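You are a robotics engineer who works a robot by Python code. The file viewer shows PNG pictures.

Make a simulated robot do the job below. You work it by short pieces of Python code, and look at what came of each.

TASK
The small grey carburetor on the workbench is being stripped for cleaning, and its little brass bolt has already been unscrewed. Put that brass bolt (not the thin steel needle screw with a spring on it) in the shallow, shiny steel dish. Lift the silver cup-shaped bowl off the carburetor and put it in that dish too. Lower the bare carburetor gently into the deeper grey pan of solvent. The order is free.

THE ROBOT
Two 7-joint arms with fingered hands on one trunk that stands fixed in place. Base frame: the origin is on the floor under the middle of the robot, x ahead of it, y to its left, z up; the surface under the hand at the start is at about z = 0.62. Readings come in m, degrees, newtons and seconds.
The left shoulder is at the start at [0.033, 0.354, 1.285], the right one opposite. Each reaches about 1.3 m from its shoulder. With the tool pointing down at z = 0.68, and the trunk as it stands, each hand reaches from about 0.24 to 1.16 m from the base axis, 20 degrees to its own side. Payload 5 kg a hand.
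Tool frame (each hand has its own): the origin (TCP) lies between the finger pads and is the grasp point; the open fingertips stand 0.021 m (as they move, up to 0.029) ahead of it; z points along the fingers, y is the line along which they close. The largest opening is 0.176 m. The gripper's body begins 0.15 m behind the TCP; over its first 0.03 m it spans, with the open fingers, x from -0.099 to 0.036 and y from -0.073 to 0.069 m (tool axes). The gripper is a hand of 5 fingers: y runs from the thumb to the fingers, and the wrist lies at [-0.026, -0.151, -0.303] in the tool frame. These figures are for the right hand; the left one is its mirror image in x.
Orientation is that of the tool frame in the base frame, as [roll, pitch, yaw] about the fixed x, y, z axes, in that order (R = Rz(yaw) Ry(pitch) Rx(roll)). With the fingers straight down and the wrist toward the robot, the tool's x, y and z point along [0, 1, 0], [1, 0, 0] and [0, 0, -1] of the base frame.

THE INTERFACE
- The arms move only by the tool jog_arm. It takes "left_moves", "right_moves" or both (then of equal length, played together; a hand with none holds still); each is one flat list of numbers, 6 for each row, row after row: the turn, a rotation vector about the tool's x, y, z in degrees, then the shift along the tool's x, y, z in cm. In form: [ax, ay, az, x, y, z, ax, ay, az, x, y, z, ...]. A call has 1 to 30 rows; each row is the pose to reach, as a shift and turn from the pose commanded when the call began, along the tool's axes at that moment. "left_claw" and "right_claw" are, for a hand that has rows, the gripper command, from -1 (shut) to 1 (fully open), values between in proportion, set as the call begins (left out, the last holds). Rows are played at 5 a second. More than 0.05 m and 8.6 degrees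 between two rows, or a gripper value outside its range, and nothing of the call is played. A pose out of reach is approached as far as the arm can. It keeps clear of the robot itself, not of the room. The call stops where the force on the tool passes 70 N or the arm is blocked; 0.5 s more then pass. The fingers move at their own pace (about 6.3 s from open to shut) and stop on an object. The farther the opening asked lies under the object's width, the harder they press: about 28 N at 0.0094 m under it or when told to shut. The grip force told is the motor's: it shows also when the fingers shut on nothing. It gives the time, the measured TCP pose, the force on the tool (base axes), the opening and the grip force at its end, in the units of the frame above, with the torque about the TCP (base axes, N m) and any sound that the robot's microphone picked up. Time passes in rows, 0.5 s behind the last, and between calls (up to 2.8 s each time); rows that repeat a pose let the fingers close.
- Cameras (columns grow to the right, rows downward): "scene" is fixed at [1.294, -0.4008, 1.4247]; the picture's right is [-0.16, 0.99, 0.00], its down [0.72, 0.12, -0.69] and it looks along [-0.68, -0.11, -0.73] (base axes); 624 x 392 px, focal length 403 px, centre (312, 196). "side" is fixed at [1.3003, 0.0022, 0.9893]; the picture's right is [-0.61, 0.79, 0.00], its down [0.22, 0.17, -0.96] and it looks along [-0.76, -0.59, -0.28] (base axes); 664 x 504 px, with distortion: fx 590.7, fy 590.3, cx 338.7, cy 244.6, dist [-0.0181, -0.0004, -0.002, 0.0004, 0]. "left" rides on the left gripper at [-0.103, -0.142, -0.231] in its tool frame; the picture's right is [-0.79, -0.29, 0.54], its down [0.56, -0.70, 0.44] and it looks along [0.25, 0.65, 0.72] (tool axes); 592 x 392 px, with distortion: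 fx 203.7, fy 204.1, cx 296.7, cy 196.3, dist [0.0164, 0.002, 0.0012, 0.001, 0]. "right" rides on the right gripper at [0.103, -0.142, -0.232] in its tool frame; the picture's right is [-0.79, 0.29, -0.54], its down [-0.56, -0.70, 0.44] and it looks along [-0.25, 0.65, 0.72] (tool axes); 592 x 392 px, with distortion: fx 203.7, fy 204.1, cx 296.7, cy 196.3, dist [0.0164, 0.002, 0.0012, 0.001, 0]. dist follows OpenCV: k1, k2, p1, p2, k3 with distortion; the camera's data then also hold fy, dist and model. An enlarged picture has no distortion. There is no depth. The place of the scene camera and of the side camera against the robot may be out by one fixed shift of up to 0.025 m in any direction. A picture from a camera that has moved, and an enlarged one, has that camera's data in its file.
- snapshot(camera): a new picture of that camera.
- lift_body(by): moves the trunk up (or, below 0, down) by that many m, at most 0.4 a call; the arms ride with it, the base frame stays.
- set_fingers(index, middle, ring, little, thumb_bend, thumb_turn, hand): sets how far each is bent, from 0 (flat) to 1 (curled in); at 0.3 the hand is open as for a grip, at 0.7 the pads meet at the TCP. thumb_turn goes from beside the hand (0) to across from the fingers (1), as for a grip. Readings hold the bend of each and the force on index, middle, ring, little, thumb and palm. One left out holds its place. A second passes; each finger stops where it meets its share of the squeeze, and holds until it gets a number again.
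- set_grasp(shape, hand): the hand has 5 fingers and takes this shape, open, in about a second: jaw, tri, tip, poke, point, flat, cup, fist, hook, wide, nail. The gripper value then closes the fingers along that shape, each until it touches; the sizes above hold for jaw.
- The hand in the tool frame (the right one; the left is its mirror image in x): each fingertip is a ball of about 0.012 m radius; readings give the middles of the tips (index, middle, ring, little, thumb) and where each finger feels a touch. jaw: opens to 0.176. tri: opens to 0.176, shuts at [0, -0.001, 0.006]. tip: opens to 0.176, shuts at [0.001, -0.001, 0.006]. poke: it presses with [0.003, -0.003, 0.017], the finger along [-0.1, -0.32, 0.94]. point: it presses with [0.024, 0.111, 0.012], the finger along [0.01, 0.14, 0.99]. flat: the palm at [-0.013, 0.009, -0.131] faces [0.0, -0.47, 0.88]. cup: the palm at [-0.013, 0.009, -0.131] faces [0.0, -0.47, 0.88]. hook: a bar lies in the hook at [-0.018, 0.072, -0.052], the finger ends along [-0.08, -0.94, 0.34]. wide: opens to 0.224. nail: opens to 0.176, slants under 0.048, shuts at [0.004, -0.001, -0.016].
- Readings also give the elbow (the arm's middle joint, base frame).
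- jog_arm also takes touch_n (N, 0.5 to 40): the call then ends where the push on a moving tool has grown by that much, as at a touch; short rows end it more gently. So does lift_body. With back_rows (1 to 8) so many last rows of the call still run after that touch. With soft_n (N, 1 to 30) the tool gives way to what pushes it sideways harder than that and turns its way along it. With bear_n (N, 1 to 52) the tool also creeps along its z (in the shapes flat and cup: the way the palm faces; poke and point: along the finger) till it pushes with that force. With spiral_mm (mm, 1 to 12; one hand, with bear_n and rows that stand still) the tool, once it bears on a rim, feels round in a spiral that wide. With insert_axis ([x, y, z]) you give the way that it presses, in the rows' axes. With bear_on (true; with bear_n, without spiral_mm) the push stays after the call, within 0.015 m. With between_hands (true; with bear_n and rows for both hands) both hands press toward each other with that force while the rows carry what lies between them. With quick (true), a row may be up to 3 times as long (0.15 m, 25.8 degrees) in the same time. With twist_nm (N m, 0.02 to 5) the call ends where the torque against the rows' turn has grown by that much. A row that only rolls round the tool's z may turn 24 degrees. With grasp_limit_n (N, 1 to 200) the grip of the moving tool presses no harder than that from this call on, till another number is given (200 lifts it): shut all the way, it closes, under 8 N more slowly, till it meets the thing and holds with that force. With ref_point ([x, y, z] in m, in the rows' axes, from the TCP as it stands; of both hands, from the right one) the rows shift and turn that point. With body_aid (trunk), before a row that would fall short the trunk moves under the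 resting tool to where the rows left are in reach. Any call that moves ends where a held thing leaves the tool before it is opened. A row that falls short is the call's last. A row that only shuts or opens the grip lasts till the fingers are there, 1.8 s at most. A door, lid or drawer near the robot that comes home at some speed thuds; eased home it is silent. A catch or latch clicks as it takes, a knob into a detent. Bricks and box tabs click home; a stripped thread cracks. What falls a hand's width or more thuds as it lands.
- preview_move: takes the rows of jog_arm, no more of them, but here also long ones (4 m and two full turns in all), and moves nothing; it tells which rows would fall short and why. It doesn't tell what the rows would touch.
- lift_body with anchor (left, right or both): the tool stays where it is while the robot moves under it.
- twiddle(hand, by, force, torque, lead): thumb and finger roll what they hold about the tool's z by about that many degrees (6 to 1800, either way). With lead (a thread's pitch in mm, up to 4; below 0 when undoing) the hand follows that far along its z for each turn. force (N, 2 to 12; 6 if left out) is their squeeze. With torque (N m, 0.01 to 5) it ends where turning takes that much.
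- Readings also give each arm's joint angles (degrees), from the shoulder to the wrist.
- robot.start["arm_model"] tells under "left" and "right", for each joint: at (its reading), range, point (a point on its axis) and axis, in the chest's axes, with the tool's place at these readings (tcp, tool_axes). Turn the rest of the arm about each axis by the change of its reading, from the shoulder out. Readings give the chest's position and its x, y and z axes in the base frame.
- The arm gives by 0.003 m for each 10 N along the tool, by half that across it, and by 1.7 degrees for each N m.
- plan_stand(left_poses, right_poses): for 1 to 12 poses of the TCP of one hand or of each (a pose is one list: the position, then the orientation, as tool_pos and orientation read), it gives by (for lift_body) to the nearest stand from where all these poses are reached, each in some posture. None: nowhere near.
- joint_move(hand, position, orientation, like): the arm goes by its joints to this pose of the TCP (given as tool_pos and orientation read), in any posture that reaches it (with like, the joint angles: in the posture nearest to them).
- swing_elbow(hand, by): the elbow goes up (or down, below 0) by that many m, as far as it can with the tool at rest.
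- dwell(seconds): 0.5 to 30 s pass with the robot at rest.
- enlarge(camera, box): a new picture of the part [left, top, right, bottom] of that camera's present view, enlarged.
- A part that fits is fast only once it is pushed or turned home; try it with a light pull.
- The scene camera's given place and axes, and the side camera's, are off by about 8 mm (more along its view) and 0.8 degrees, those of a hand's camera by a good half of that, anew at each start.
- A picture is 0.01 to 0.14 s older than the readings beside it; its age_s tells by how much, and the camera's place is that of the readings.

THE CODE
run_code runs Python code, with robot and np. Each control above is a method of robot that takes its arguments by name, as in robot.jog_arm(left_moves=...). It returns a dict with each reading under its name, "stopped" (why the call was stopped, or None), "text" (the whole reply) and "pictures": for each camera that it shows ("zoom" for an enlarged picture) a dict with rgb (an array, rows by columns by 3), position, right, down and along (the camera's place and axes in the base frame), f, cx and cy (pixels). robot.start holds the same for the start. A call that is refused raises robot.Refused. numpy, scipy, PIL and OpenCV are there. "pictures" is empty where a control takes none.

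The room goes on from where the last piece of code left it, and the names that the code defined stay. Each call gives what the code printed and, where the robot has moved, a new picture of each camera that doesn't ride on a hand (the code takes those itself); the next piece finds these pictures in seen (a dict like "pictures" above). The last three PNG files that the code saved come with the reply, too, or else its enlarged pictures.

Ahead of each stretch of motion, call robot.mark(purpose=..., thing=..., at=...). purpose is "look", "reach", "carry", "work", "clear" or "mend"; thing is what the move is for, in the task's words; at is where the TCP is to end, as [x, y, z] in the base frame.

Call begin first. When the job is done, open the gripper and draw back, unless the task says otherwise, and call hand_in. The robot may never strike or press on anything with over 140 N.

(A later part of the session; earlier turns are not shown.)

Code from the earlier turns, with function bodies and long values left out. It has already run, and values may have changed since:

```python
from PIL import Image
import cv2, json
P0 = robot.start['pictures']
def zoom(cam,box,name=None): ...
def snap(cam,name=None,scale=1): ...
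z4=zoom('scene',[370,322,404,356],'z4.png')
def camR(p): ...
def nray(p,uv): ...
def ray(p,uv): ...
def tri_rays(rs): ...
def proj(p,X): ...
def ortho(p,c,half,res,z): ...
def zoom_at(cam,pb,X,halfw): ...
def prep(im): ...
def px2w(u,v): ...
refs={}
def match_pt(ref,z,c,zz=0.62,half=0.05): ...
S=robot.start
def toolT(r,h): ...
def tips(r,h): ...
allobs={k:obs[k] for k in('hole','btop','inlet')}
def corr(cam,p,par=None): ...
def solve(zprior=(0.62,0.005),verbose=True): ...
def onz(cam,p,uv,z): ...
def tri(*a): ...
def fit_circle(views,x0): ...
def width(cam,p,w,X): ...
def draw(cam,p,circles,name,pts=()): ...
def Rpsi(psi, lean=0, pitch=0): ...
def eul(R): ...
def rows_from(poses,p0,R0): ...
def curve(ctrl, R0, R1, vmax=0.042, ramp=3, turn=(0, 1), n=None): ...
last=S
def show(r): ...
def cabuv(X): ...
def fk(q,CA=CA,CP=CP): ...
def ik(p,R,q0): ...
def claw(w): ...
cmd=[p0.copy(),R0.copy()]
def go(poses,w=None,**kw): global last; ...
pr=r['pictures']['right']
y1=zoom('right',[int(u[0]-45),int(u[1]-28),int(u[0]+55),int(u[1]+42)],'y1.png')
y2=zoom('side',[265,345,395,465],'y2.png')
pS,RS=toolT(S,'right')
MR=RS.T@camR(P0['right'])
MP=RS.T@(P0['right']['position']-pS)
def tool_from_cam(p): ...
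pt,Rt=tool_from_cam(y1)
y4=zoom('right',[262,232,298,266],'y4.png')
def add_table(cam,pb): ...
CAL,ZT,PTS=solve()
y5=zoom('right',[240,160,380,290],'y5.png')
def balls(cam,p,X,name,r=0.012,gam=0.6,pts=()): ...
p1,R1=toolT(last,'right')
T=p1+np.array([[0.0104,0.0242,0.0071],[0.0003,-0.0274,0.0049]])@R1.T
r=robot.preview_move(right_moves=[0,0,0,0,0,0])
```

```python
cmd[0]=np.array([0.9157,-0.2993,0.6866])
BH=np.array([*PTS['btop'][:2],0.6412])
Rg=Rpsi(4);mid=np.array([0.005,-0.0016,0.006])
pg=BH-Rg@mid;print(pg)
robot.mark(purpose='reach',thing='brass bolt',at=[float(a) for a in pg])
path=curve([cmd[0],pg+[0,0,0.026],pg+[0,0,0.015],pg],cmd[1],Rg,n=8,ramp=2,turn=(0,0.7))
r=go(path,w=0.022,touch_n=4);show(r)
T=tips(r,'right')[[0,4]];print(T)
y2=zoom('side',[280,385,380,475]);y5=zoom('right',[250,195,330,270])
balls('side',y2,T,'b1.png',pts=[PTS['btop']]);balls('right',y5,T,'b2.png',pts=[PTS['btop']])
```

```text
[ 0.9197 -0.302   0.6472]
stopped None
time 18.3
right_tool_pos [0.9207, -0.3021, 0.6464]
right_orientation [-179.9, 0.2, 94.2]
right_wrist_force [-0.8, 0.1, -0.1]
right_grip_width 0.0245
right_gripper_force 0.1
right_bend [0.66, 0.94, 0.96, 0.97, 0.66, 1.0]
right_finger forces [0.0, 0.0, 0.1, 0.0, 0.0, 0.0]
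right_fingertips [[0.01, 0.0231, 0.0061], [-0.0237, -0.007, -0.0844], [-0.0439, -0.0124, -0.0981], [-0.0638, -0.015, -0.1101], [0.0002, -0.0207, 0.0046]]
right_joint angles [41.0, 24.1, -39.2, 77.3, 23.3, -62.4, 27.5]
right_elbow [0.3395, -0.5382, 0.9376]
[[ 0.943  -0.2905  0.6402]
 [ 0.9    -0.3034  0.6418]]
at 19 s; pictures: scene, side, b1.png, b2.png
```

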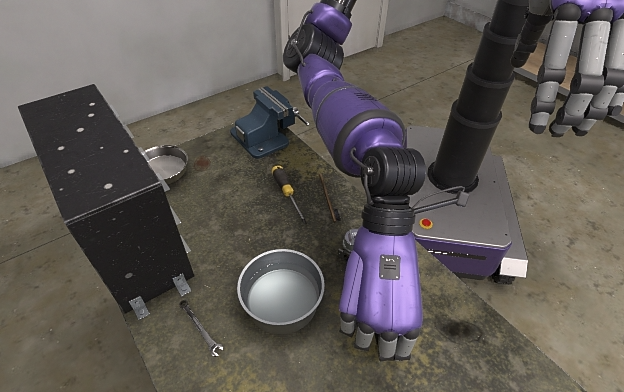

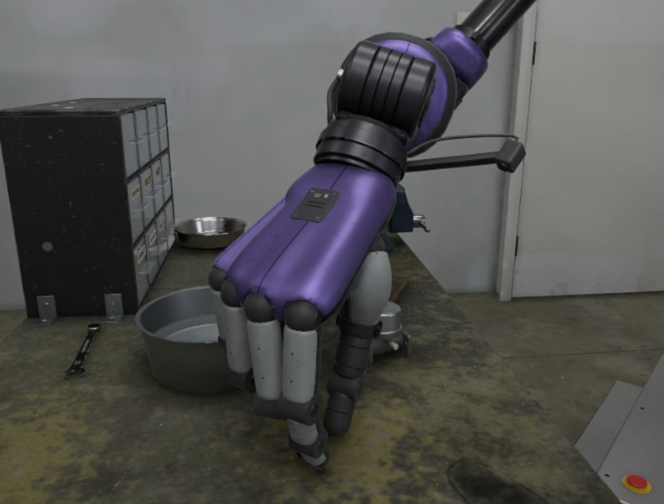

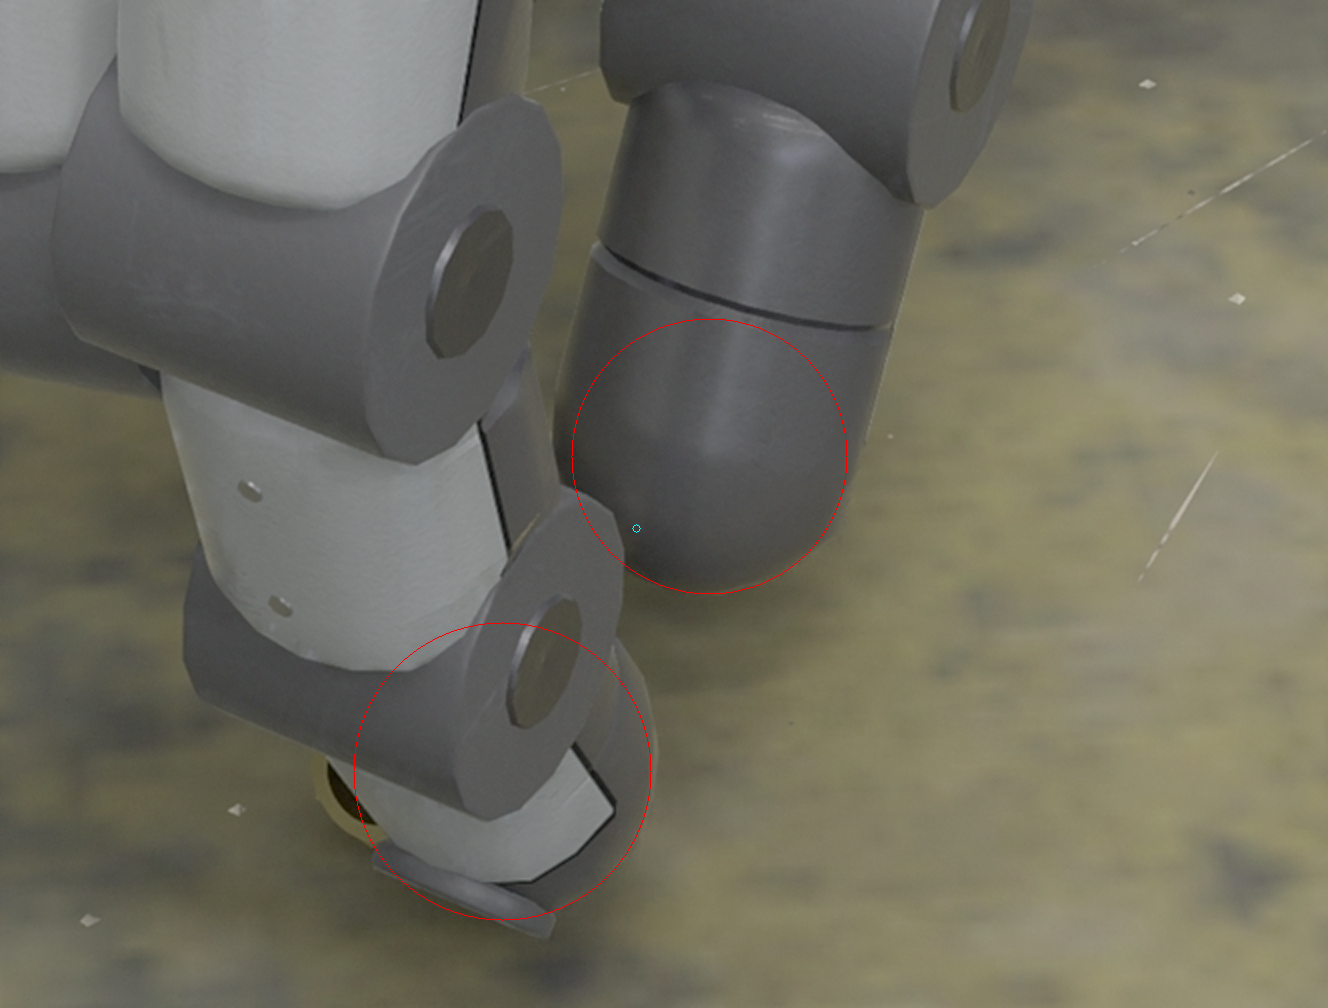

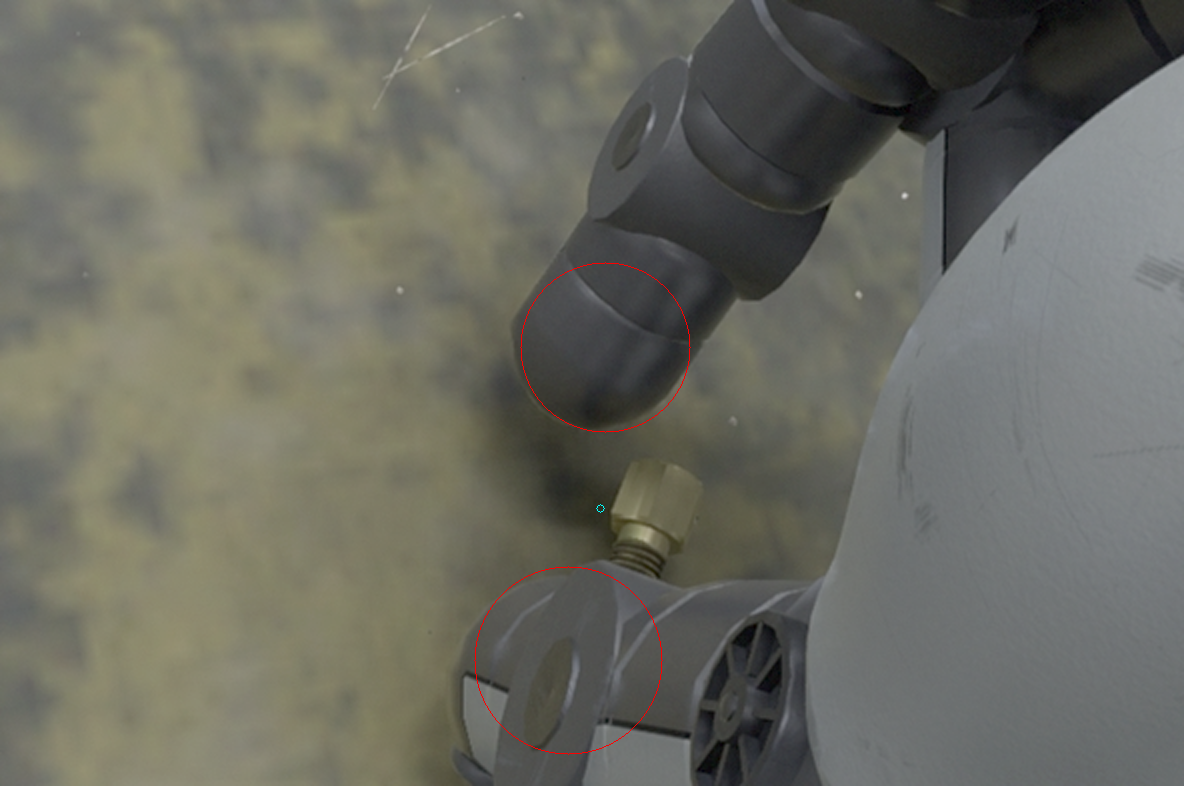

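```python
y2=zoom('side',[280,425,340,480],'y2.png');y5=zoom('right',[275,225,310,260],'y5.png')
y6=zoom('scene',[355,320,435,375],'y6.png')
```

```text
at 19 s; pictures: y2.png, y5.png, y6.png
```

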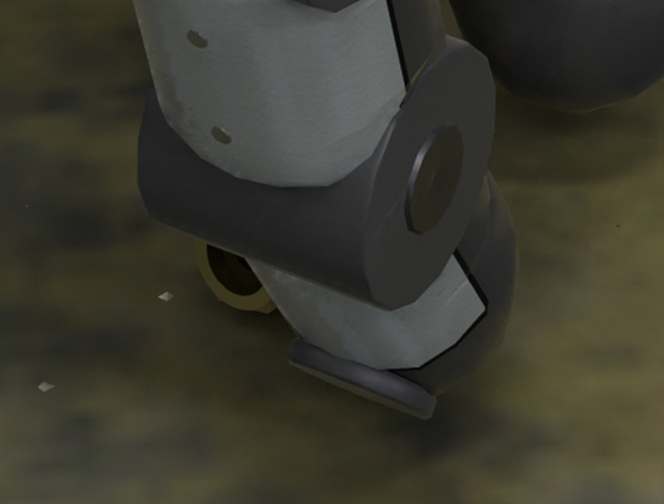

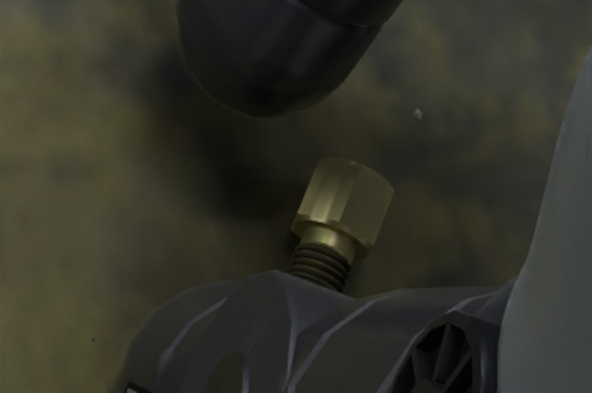

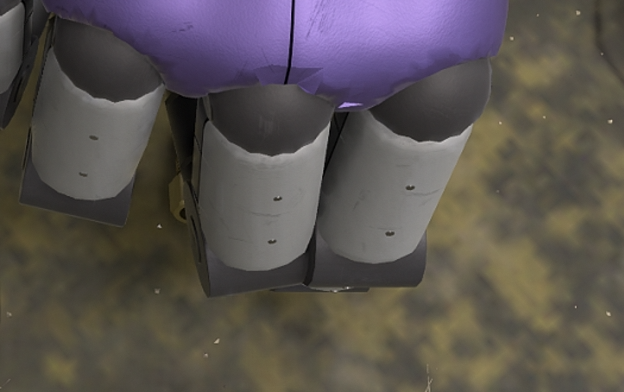

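```python
a=onz('right',y5,(357,178),ZT+0.0058);b_=onz('right',y5,(319,270),ZT+0.0045);print(a,b_,np.degrees(np.arctan2(*(a-b_)[[1,0]])))
print(onz('side',y2,(238,270),ZT+0.0058))
Image.fromarray(ortho(corr('right',y5),(0.93,-0.305),0.025,0.0001,ZT+0.005)).save('o.png')
q0=np.array(last['right_joint angles'])
for psi in(-70,-85,-100,-110,60,70,80,90):
    q=q0.copy();seq=[]
    for t in np.linspace(0,1,10)[1:]:
        P=np.array([0.935,-0.307,0.68]);R=Rpsi(4+(psi-4)*t);q,e=ik(P,R,q);seq.append((P,R))
    P=np.array([0.935,-0.307,0.615]);q,e=ik(P,R,q);seq.append((P,R))
    print(psi,np.round(q),round(e,3),fk(q)[2][[3,5]].ravel(),robot.preview_move(right_moves=rows_from(seq,*cmd))['text'].split('\nright fingertips')[0])
```

```text
[ 0.9408 -0.3135  0.627 ] [ 0.9266 -0.3141  0.6257] 2.7254706521283327
[ 0.939  -0.3133  0.627 ]
-70 [ 52.  -0. -34.  42. -12. -88.  94.] 0.0 [ 0.4289 -0.3326  0.98    0.8588 -0.1743  0.9177] every row is in reach
-85 [ 61.  -7. -31.  20. -13. -87. 107.] 0.002 [ 0.4693 -0.2757  1.0532  0.8957 -0.1591  0.9177] every row is in reach
-100 [ 67.  -9. -28.   9. -11. -87. 120.] 2.162 [ 0.4863 -0.2544  1.0982  0.9053 -0.1628  0.9256] right hand would fall short: row 9, 10 (row 9: the arm is stretched; short by 0.0 m and 4.0 degrees; the last pose is in reach with the trunk moved by -0.1 m; with body_aid the robot looks for a place from which the rows are in reach)
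-110 [ 67.  -9. -24.   9. -11. -89. 127.] 3.737 [ 0.4886 -0.2583  1.1018  0.9096 -0.1702  0.9324] right hand would fall short: row 9, 10 (row 9: the arm is stretched; short by 0.002 m and 13.0 degrees; the last pose is in reach with the trunk moved by -0.15 m; with body_aid the robot looks for a place from which the rows are in reach)
60 [ 55.  18. -38.  38.  73. -62. -64.] 0.0 [ 0.4309 -0.4844  1.0116  0.8823 -0.4507  0.9177] every row is in reach
70 [ 61.  13. -37.  23.  76. -67. -81.] 0.001 [ 0.4657 -0.4455  1.0515  0.9081 -0.4577  0.9177] every row is in reach
80 [ 67.   9. -37.   9.  78. -70. -97.] 1.149 [ 0.493  -0.4073  1.0962  0.9183 -0.4568  0.9217] right hand would fall short: row 10 (row 10: the arm is stretched; short by 0.043 m and 0.0 degrees; the last pose is in reach with the trunk moved by -0.05 m; with body_aid the robot looks for a place from which the rows are in reach)
90 [  68.    8.  -38.    9.   78.  -73. -104.] 2.776 [ 0.4948 -0.4042  1.0996  0.9216 -0.4509  0.9282] right hand would fall short: row 9, 10 (row 9: the arm is stretched; short by 0.002 m and 7.0 degrees; the last pose is in reach with the trunk moved by -0.1 m; with body_aid the robot looks for a place from which the rows are in reach)
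at 19 s; pictures: scene, side, o.png
```

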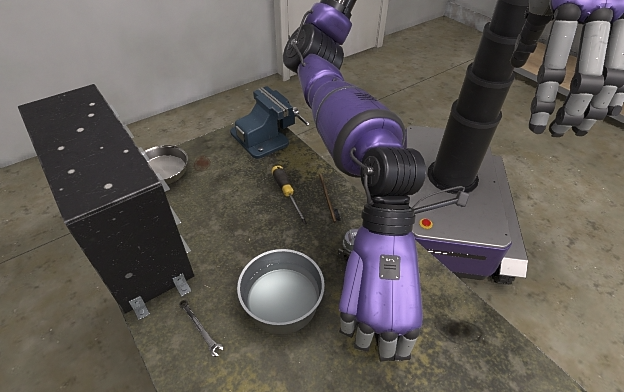

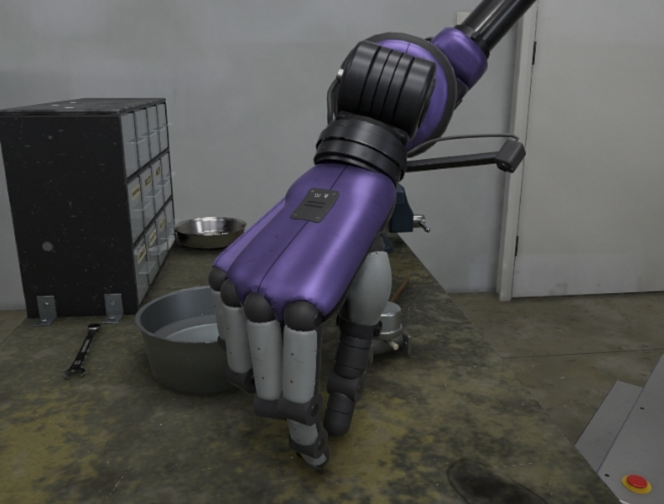

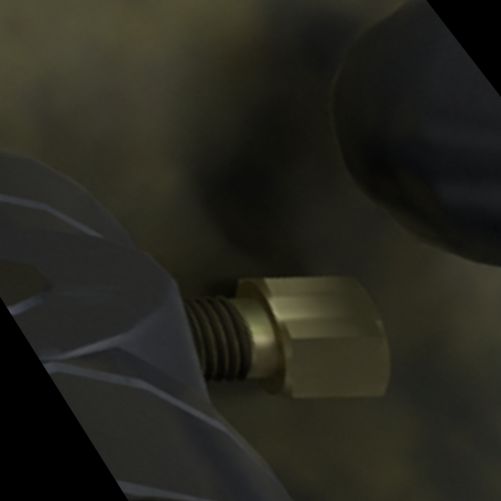

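```python
BL=np.array([0.9335,-0.3135])
robot.mark(purpose='mend',thing='brass bolt',at=[0.934,-0.313,0.675])
ph=np.array([*BL,0.69])
path=curve([cmd[0],cmd[0]+[0,0,0.04],ph],cmd[1],Rpsi(55),n=14,ramp=2,turn=(0.2,1))
print(robot.preview_move(right_moves=rows_from(path,*cmd))['text'])
r=go(path);print(r['stopped'])
r=robot.lift_body(by=-0.1,anchor='right');print(r['text'])
r=robot.set_grasp(shape='nail',hand='right');last=r;show(r)
```

```text
every row is in reach
right fingertips at the last pose, as now bent (base frame): [[0.939, -0.286, 0.683], [0.952, -0.333, 0.773], [0.964, -0.348, 0.786], [0.979, -0.362, 0.798], [0.921, -0.333, 0.685]]
None
time: 23.9
left_tool_pos: [0.6483, -0.1275, 0.962]
left_orientation: [-180.0, 0.1, 90.1]
left_wrist_force: [-0.4, 0.5, 0.4]
left_ft_torque: [-0.03, -0.03, 0.02]
left_grip_width: 0.1757
left_gripper_force: 0.1
left_shape: jaw
left_bend: [0.3, 0.3, 0.3, 0.3, 0.3, 0.97]
left_finger forces: [0.0, 0.1, 0.0, 0.0, 0.0, 0.0]
left_fingertips: [[-0.0118, 0.1006, 0.0065], [0.0185, 0.0999, 0.0075], [0.0477, 0.1007, 0.0], [0.0753, 0.098, -0.0318], [0.0003, -0.1009, 0.0041]]
left_joint angles: [82.4, -0.4, -67.8, 106.2, 40.2, -116.8, 83.3]
left_elbow: [0.5347, 0.3192, 1.0836]
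right_tool_pos: [0.9345, -0.3124, 0.6921]
right_orientation: [-179.9, 0.1, 144.9]
right_wrist_force: [-0.4, -0.9, 0.6]
right_ft_torque: [-0.06, 0.0, -0.02]
right_grip_width: 0.024
right_gripper_force: 0.0
right_shape: tip
right_bend: [0.65, 0.93, 0.95, 0.96, 0.65, 1.0]
right_finger forces: [0.0, 0.1, 0.0, 0.0, 0.0, 0.1]
right_fingertips: [[0.0123, 0.0244, 0.0073], [-0.0247, -0.0073, -0.0825], [-0.0465, -0.0136, -0.097], [-0.0646, -0.0153, -0.1078], [0.0001, -0.0255, 0.0047]]
right_joint angles: [58.8, 30.0, -40.3, 68.6, 70.4, -70.1, -36.6]
right_elbow: [0.4176, -0.5853, 0.9386]
trunk travel left (down, up): [-0.344, 0.457]
chest position: [0.0424, -0.0002, 1.1866]
chest axes: [[0.9932, 0.0, -0.1167], [0.0, 1.0, 0.0], [0.1167, 0.0, 0.9932]]
stopped None
time 24.8
right_tool_pos [0.9345, -0.3141, 0.6896]
right_orientation [-179.9, 0.1, 144.9]
right_wrist_force [-0.3, 0.2, -0.7]
right_grip_width 0.1597
right_gripper_force 0.1
right_bend [0.32, 0.93, 0.95, 0.96, 0.33, 0.97]
right_finger forces [0.0, 0.0, 0.0, 0.1, 0.0, 0.1]
right_fingertips [[0.0121, 0.0974, 0.0057], [-0.0261, -0.007, -0.0818], [-0.0463, -0.0125, -0.0965], [-0.0643, -0.0138, -0.1087], [0.0007, -0.0999, 0.0044]]
right_joint angles [58.8, 30.0, -40.3, 68.6, 70.4, -70.1, -36.5]
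right_elbow [0.4172, -0.5855, 0.9406]
at 25 s; pictures: scene, side
```

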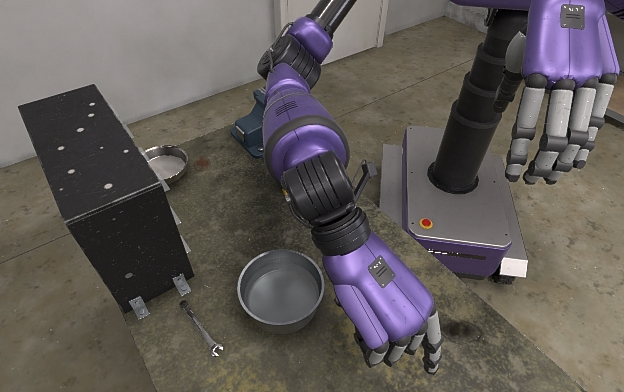

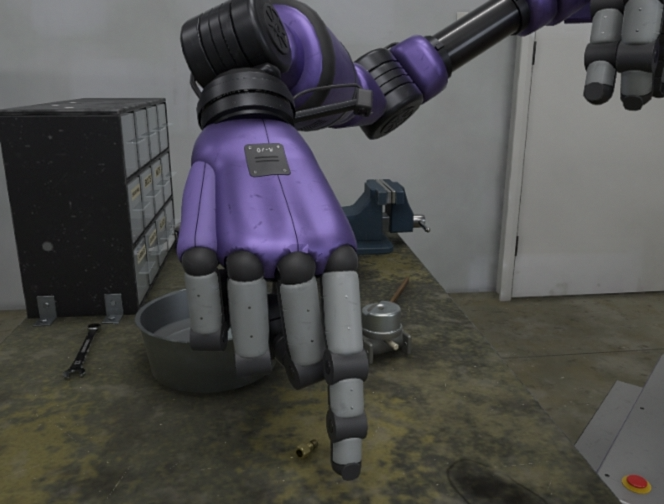

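```python
def zoom_pt(cam,X,half,name=None):
    pb=snap(cam);u=proj(corr(cam,pb),np.array(X))[0];H,W=pb['rgb'].shape[:2];hy=half*H/W
    return zoom(cam,[int(max(0,u[0]-half)),int(max(0,u[1]-hy)),int(min(W,u[0]+half)),int(min(H,u[1]+hy))],name)
Xb=[0.928,-0.3135,0.626]
y1=zoom_pt('side',Xb,35,'y1.png');y2=zoom_pt('right',Xb,22,'y2.png')
Image.fromarray(np.hstack([ortho(corr(c,y),(0.93,-0.3135),0.025,0.0001,ZT+0.0055) for c,y in(('side',y1),('right',y2))])).save('o.png')
```

```text
at 28 s; pictures: y1.png, y2.png, o.png
```

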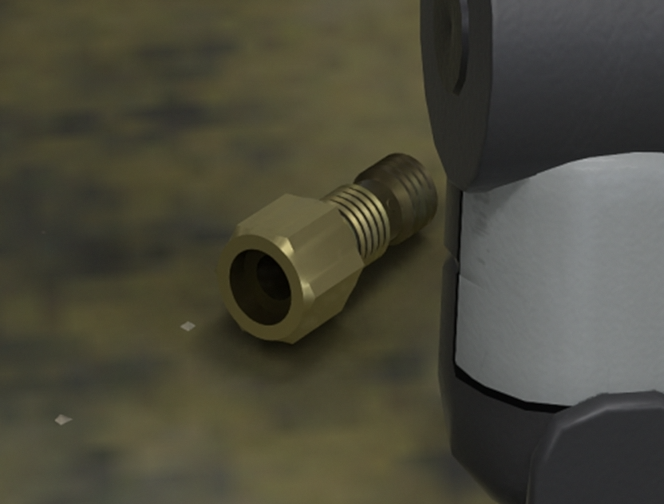

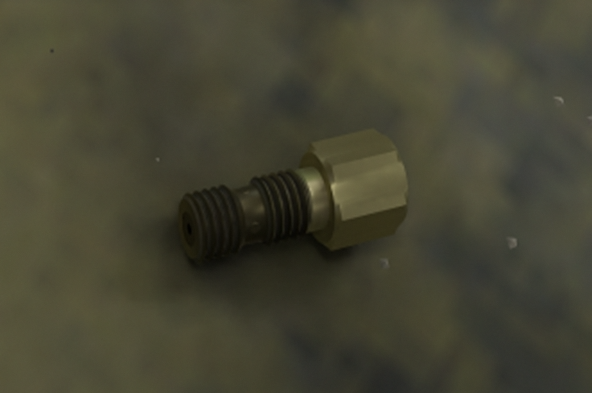

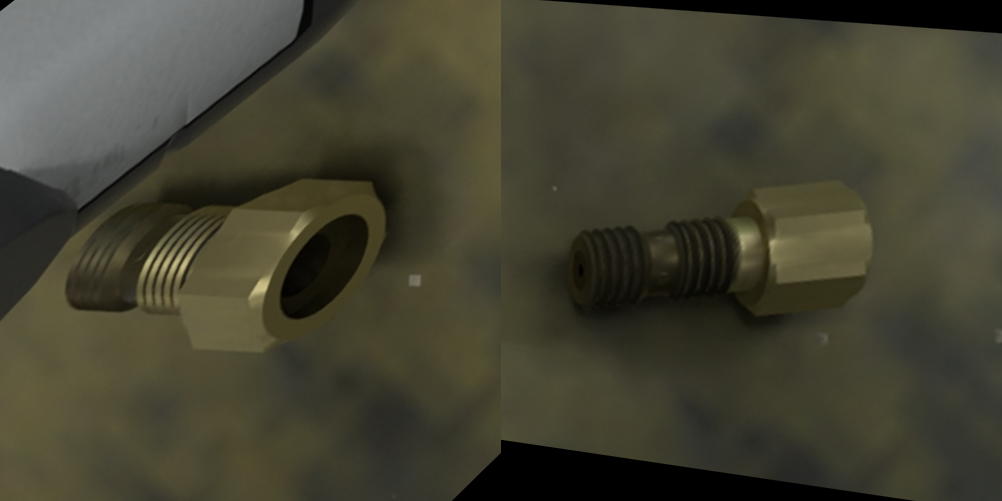

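```python
BL=np.array([0.9325,-0.3138])
cmd[0]=np.array([0.9342,-0.3134,0.6905])
Rg=Rpsi(86);mid=np.array([0.005,-0.001,0])
ph=np.array([*BL,0.662])-Rg@mid
robot.mark(purpose='mend',thing='brass bolt',at=[float(ph[0]),float(ph[1]),0.625])
path=curve([cmd[0],ph],cmd[1],Rg,n=24,ramp=2)
print(robot.preview_move(right_moves=rows_from(path+[(ph-[0,0,0.055],Rg)],*cmd))['text'])
r=go(path,w=0.025);show(r)
```

```text
every row is in reach
right fingertips at the last pose, as now bent (base frame): [[0.944, -0.213, 0.601], [0.962, -0.321, 0.689], [0.983, -0.329, 0.702], [1.002, -0.331, 0.714], [0.931, -0.415, 0.602]]
stopped None
time 36.2
right_tool_pos [0.9387, -0.3127, 0.6611]
right_orientation [-179.8, -0.1, 175.9]
right_wrist_force [-0.1, -0.1, -0.8]
right_grip_width 0.028
right_gripper_force 0.0
right_bend [0.71, 0.94, 0.95, 0.96, 0.37, 1.0]
right_finger forces [0.0, 0.0, 0.0, 0.1, 0.1, 0.0]
right_fingertips [[0.0102, 0.0271, -0.0139], [-0.0253, -0.0076, -0.084], [-0.0457, -0.0128, -0.0974], [-0.0643, -0.0138, -0.1087], [0.0038, -0.0277, -0.0162]]
right_joint angles [68.0, 20.4, -41.3, 41.4, 80.9, -83.8, -78.9]
right_elbow [0.4835, -0.5042, 0.9839]
at 36 s; pictures: scene, side
```

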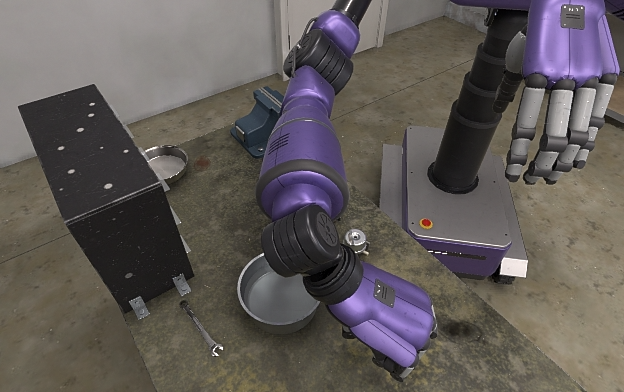

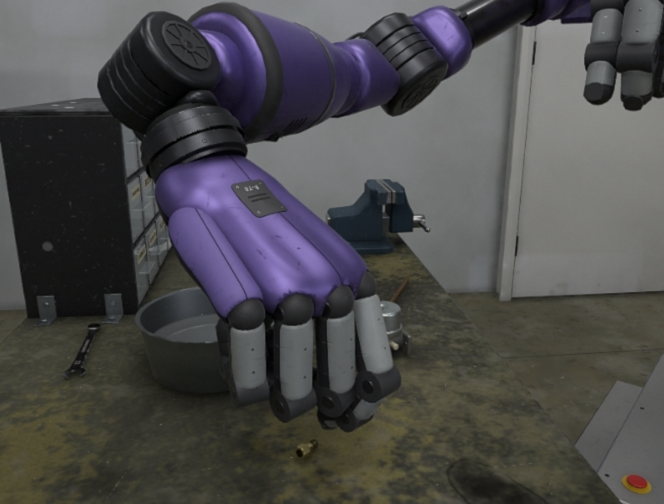

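```python
def tips_now():
    r=robot.preview_move(right_moves=[0,0,0,0,0,0]);return np.array([v for k,v in r.items() if k.startswith('right fingertips')][0])
y1=zoom_pt('side',[*BL,0.655],75);y2=zoom_pt('right',[*BL,0.65],45)
T=tips_now();print(T);T=T[[0,4]]
balls('side',y1,T,'b1.png',pts=[[*BL,0.627],[*T.mean(0)[:2],0.627]]);balls('right',y2,T,'b2.png',pts=[[*BL,0.627],[*T.mean(0)[:2],0.627]])
y3=zoom_pt('scene',[*BL,0.65],45,'y3.png')
```

```text
[[ 0.93  -0.285  0.675]
 [ 0.963 -0.322  0.745]
 [ 0.983 -0.329  0.758]
 [ 1.002 -0.331  0.769]
 [ 0.933 -0.339  0.677]]
at 36 s; pictures: scene, side, b1.png, b2.png, y3.png
```

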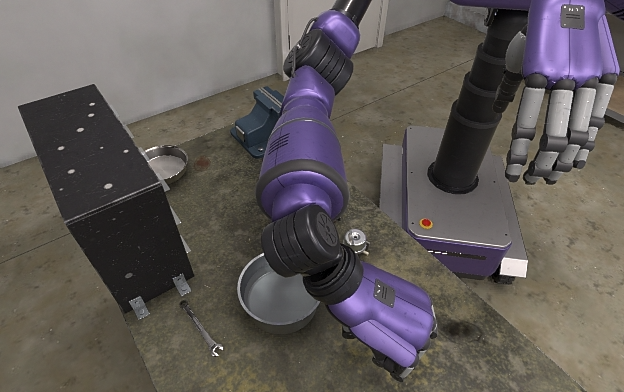

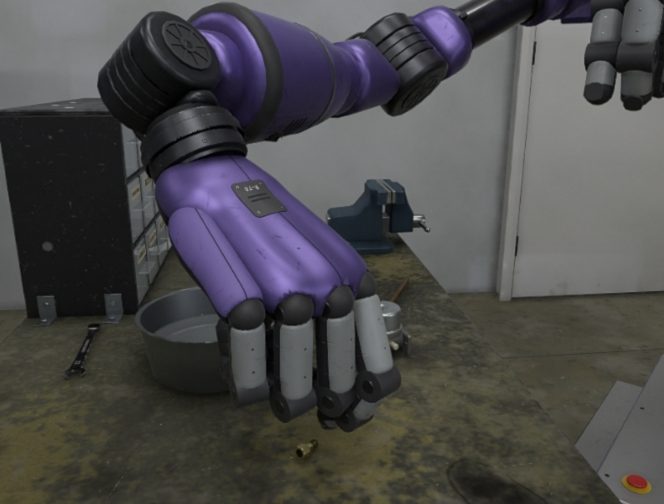

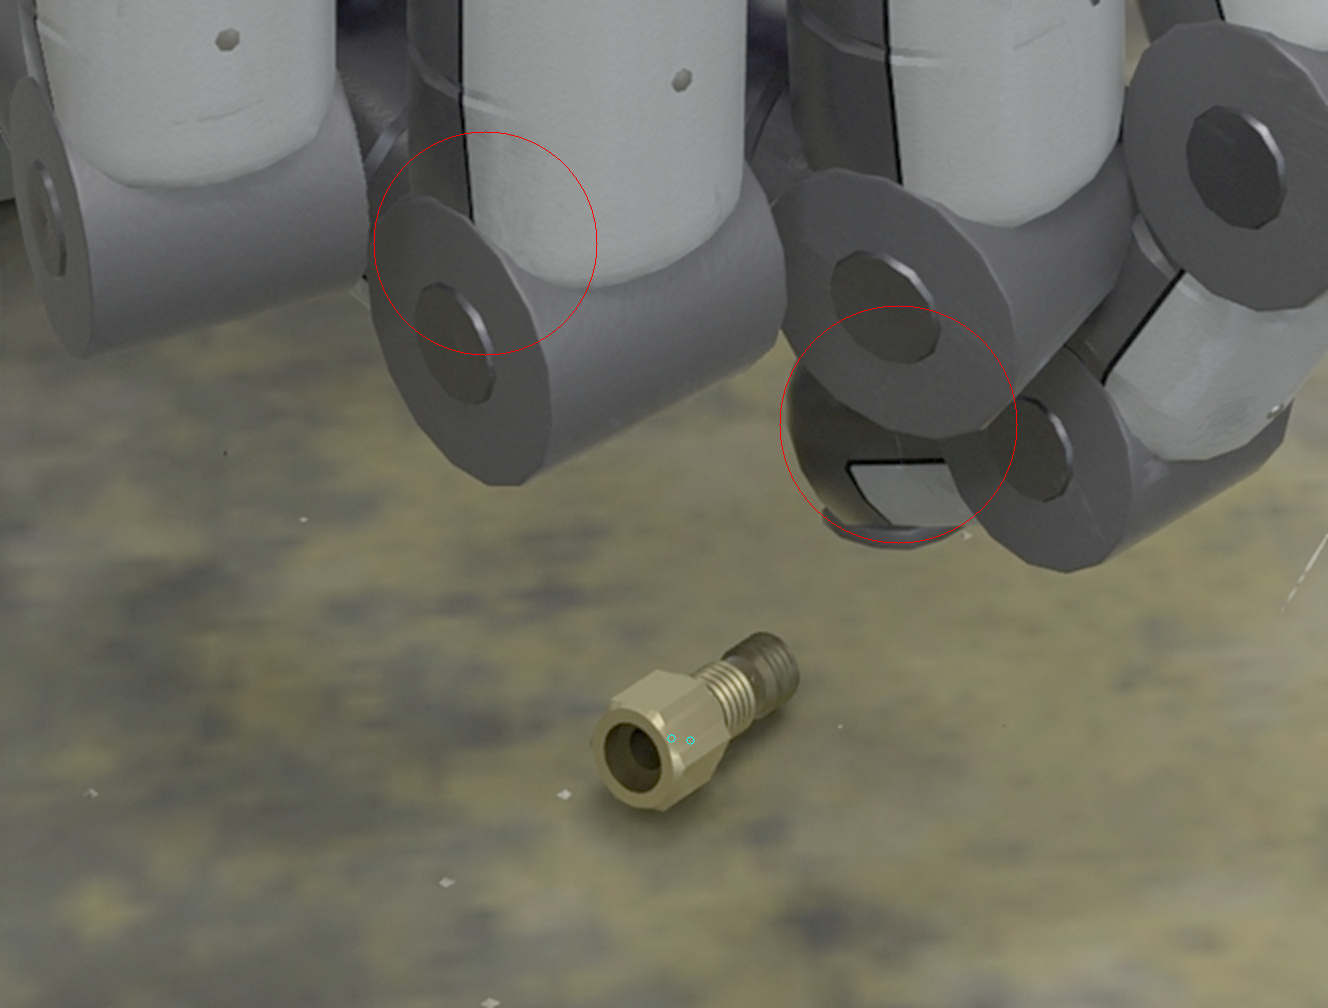

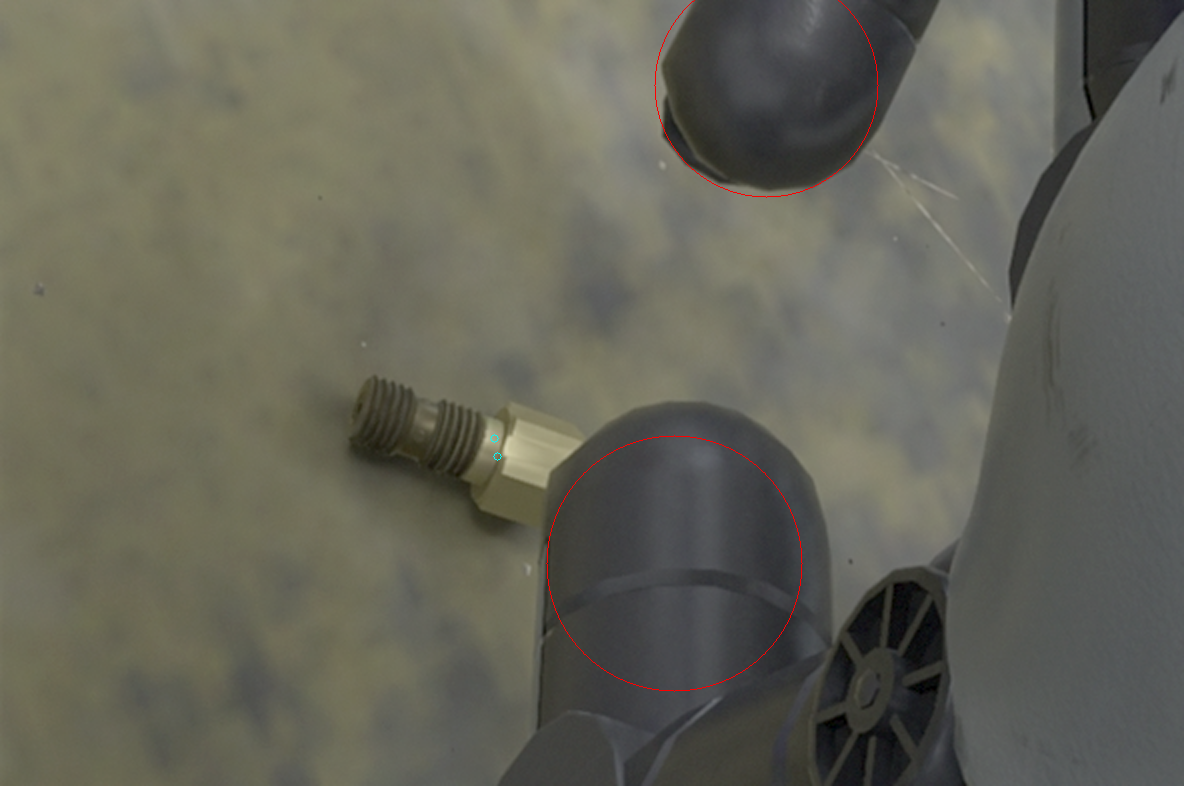

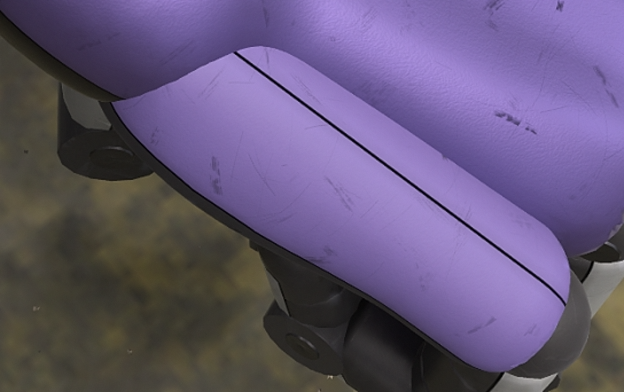

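```python
pg=cmd[0]+[0.001,-0.0024,-0.0365]
robot.mark(purpose='mend',thing='brass bolt',at=[float(a) for a in pg])
r=go(curve([cmd[0],pg+[0,0,0.02],pg],cmd[1],Rg,n=8,ramp=2),touch_n=3);show(r)
if not r['stopped']:
    r=robot.jog_arm(right_moves=[0]*6*4,bear_n=3);last=r;show(r)
T=tips(r,'right')[[0,4]];print(T)
y1=zoom_pt('side',[*BL,0.64],60);y2=zoom_pt('right',[*BL,0.63],40)
balls('side',y1,T,'b1.png');balls('right',y2,T,'b2.png')
```

```text
stopped None
time 38.5
right_tool_pos [0.9387, -0.3161, 0.6251]
right_orientation [-179.8, -0.1, 175.9]
right_wrist_force [0.2, 0.7, -0.8]
right_grip_width 0.0277
right_gripper_force 0.1
right_bend [0.71, 0.94, 0.95, 0.96, 0.37, 1.0]
right_finger forces [0.0, 0.1, 0.0, 0.1, 0.0, 0.0]
right_fingertips [[0.0102, 0.0271, -0.0139], [-0.0253, -0.0076, -0.084], [-0.0457, -0.0128, -0.0974], [-0.0643, -0.0138, -0.1087], [0.0038, -0.0277, -0.0162]]
right_joint angles [67.5, 18.8, -41.0, 36.4, 80.3, -82.0, -83.0]
right_elbow [0.482, -0.488, 0.9812]
stopped None
time 39.8
right_tool_pos [0.9379, -0.3146, 0.6205]
right_orientation [-179.9, -0.2, 175.9]
right_wrist_force [0.3, 1.3, 0.6]
right_grip_width 0.0277
right_gripper_force 0.1
right_bend [0.71, 0.94, 0.95, 0.96, 0.37, 1.0]
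right_finger forces [0.0, 0.0, 0.0, 0.1, 0.1, 0.0]
right_fingertips [[0.0102, 0.0271, -0.0139], [-0.0253, -0.0076, -0.084], [-0.0457, -0.0128, -0.0974], [-0.0643, -0.0138, -0.1087], [0.0038, -0.0277, -0.0162]]
right_joint angles [67.6, 18.5, -40.9, 35.5, 80.3, -81.9, -83.6]
right_elbow [0.4806, -0.4866, 0.9811]
[[ 0.9297 -0.2868  0.6344]
 [ 0.9322 -0.3419  0.6368]]
at 40 s; pictures: scene, side, b1.png, b2.png
```

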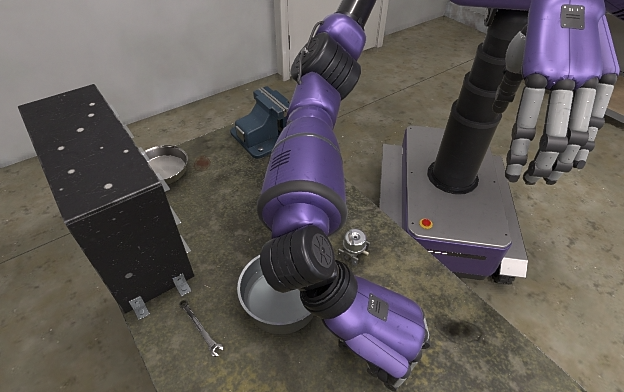

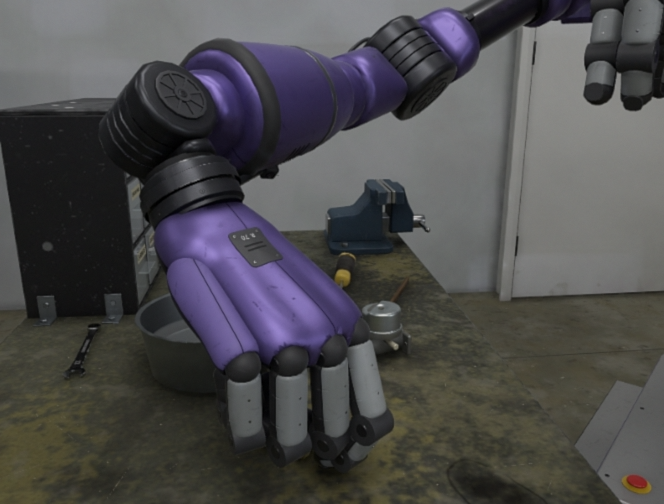

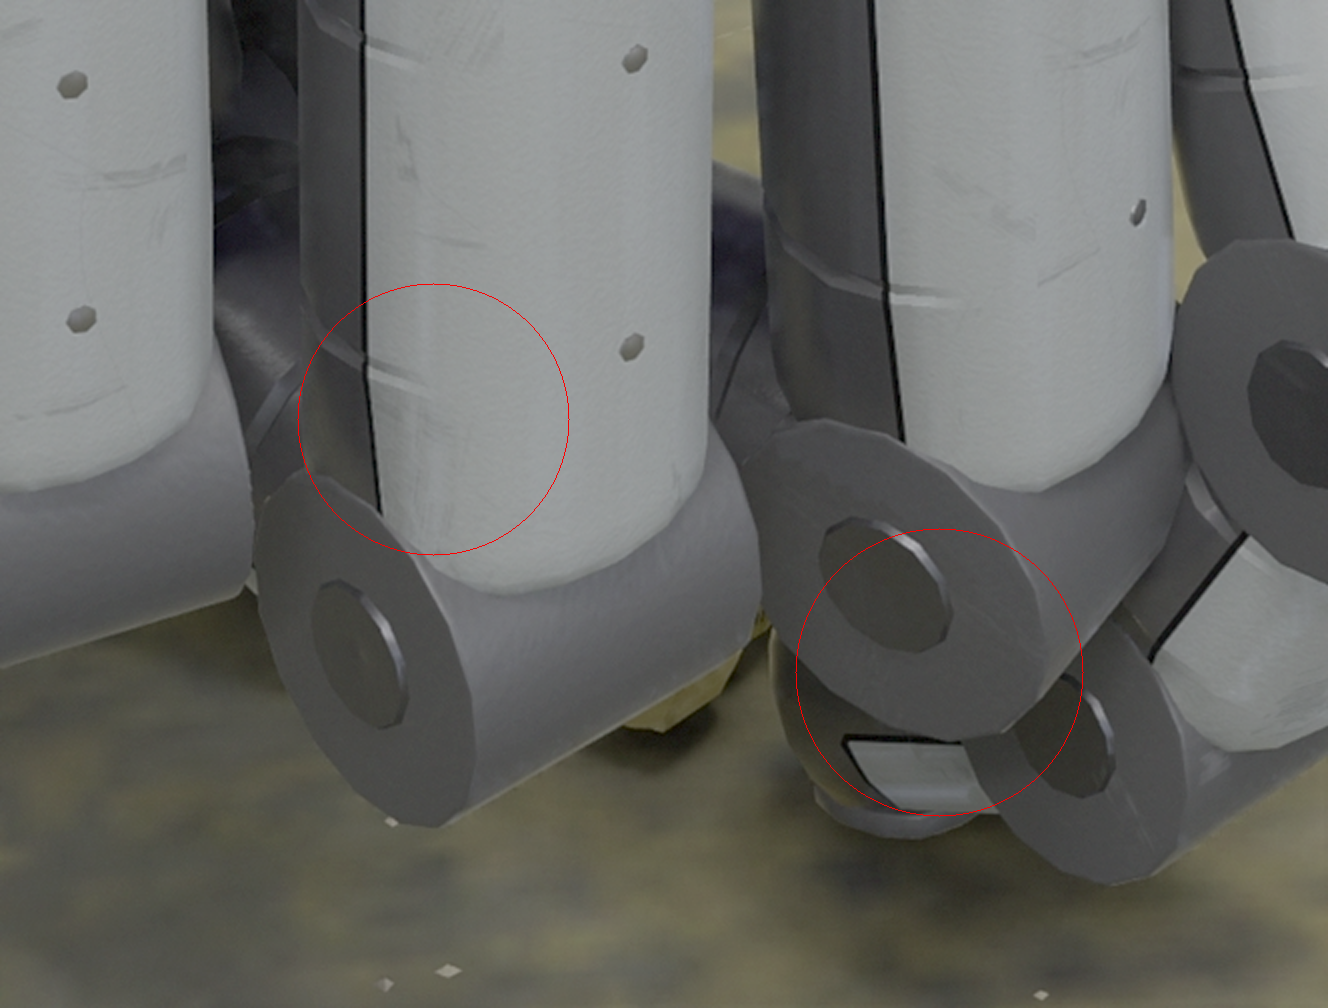

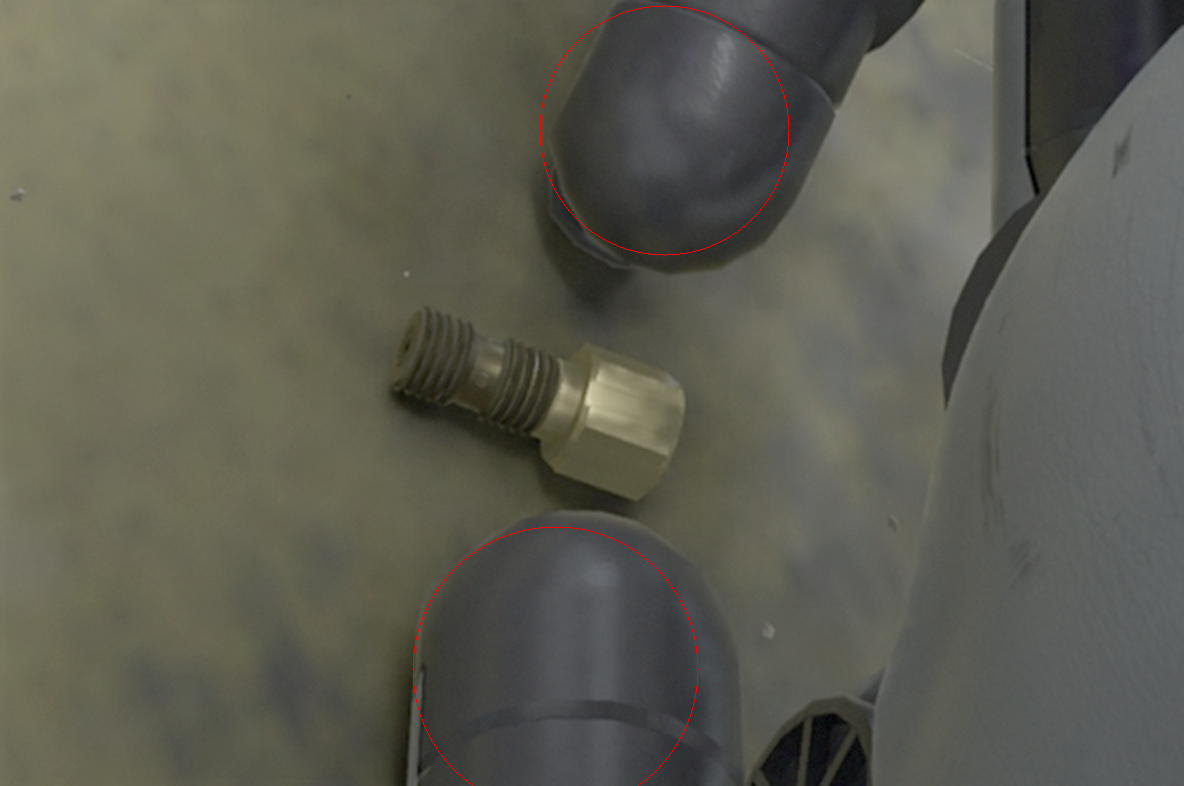

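```python
r=robot.jog_arm(right_moves=[0]*6*10,right_claw=-1,bear_n=3,grasp_limit_n=5);last=r;print(r['text'][r['text'].find('right_tool_pos'):])
y2=zoom_pt('right',[*BL,0.63],40,'y2.png')
```

```text
right_tool_pos: [0.9381, -0.3156, 0.6188]
right_orientation: [-179.8, -0.1, 175.9]
right_wrist_force: [-1.2, 0.0, 3.4]
right_mean force: [-1.02, 0.18, 2.85]
right_ft_torque: [0.01, -0.01, 0.01]
right_grip_width: 0.0011
right_gripper_force: 5.3
right_shape: nail
right_bend: [0.74, 1.0, 1.0, 1.0, 0.4, 1.0]
right_finger forces: [6.0, 0.0, 0.0, 0.1, 5.6, 0.0]
right_fingertips: [[0.0051, 0.0122, -0.0142], [-0.015, -0.004, -0.1005], [-0.0436, -0.0094, -0.1123], [-0.0641, -0.0108, -0.1212], [0.0025, -0.0152, -0.0169]]
right_touch: [[0.0029, 0.0043, -0.0083], -, -, -, [-0.0008, -0.0046, -0.0075]]
right_joint angles: [67.4, 18.5, -40.9, 35.6, 80.2, -81.8, -83.6]
right_elbow: [0.4822, -0.4889, 0.9814]
right joints allow a turn about the tool's z of: [190.0, 0.0]
trunk travel left (down, up): [-0.344, 0.457]
chest position: [0.0426, -0.0002, 1.1865]
chest axes: [[0.9931, 0.0, -0.117], [0.0, 1.0, 0.0], [0.117, 0.0, 0.9931]]
at 44 s; pictures: scene, side, y2.png
```

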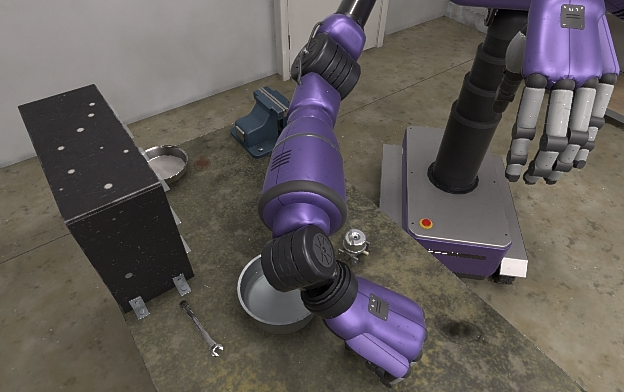

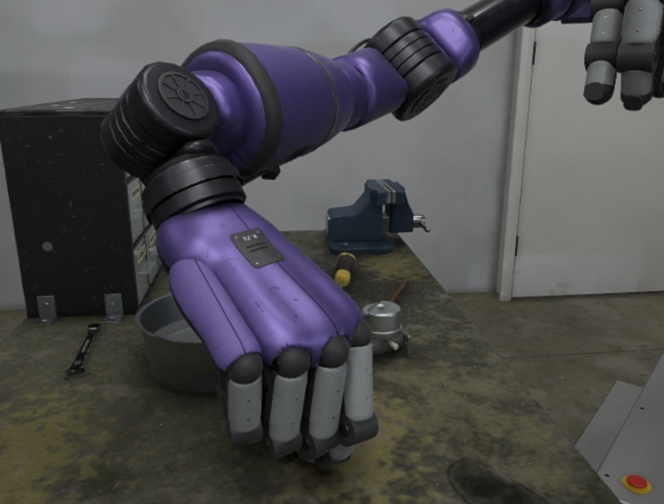

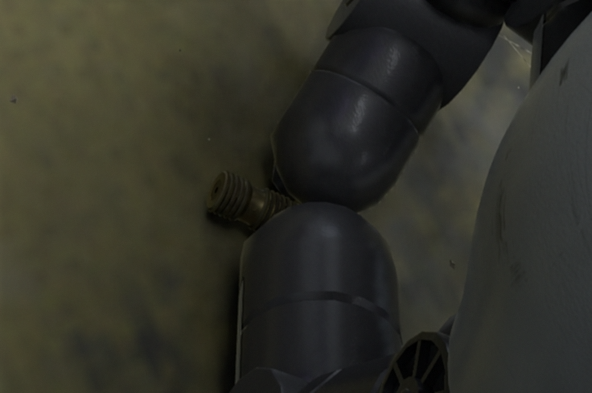

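```python
cmd[0]=np.array([0.9383,-0.3155,0.6185])
robot.mark(purpose='carry',thing='brass bolt',at=[0.938,-0.3155,0.65])
r=go([(cmd[0]+[0,0,d],Rg) for d in(0.004,0.010,0.018,0.026,0.032)]);show(r);print(r.get('right_touch'))
y2=zoom_pt('right',[*BL,0.66],40,'y2.png');y1=zoom_pt('side',[*BL,0.66],60,'y1.png');y3=zoom_pt('left',[*BL,0.70],60,'y3.png')
```

```text
stopped None
time 45.6
right_tool_pos [0.9372, -0.3161, 0.6495]
right_orientation [180.0, -0.2, 175.9]
right_wrist_force [0.3, 0.0, -1.3]
right_grip_width 0.0006
right_gripper_force 5.1
right_bend [0.74, 1.0, 1.0, 1.0, 0.4, 1.0]
right_finger forces [3.8, 0.0, 0.1, 0.0, 4.0, 0.0]
right_fingertips [[0.0051, 0.0122, -0.0142], [-0.015, -0.004, -0.1005], [-0.0436, -0.0094, -0.1123], [-0.0641, -0.0108, -0.1212], [0.0025, -0.0152, -0.0169]]
right_joint angles [67.7, 19.8, -40.1, 39.5, 80.1, -83.7, -80.7]
right_elbow [0.4785, -0.5006, 0.9816]
[[0.0022, 0.0034, -0.0074], None, None, None, [-0.0009, -0.0053, -0.0054]]
at 46 s; pictures: scene, side, y2.png, y1.png, y3.png
```

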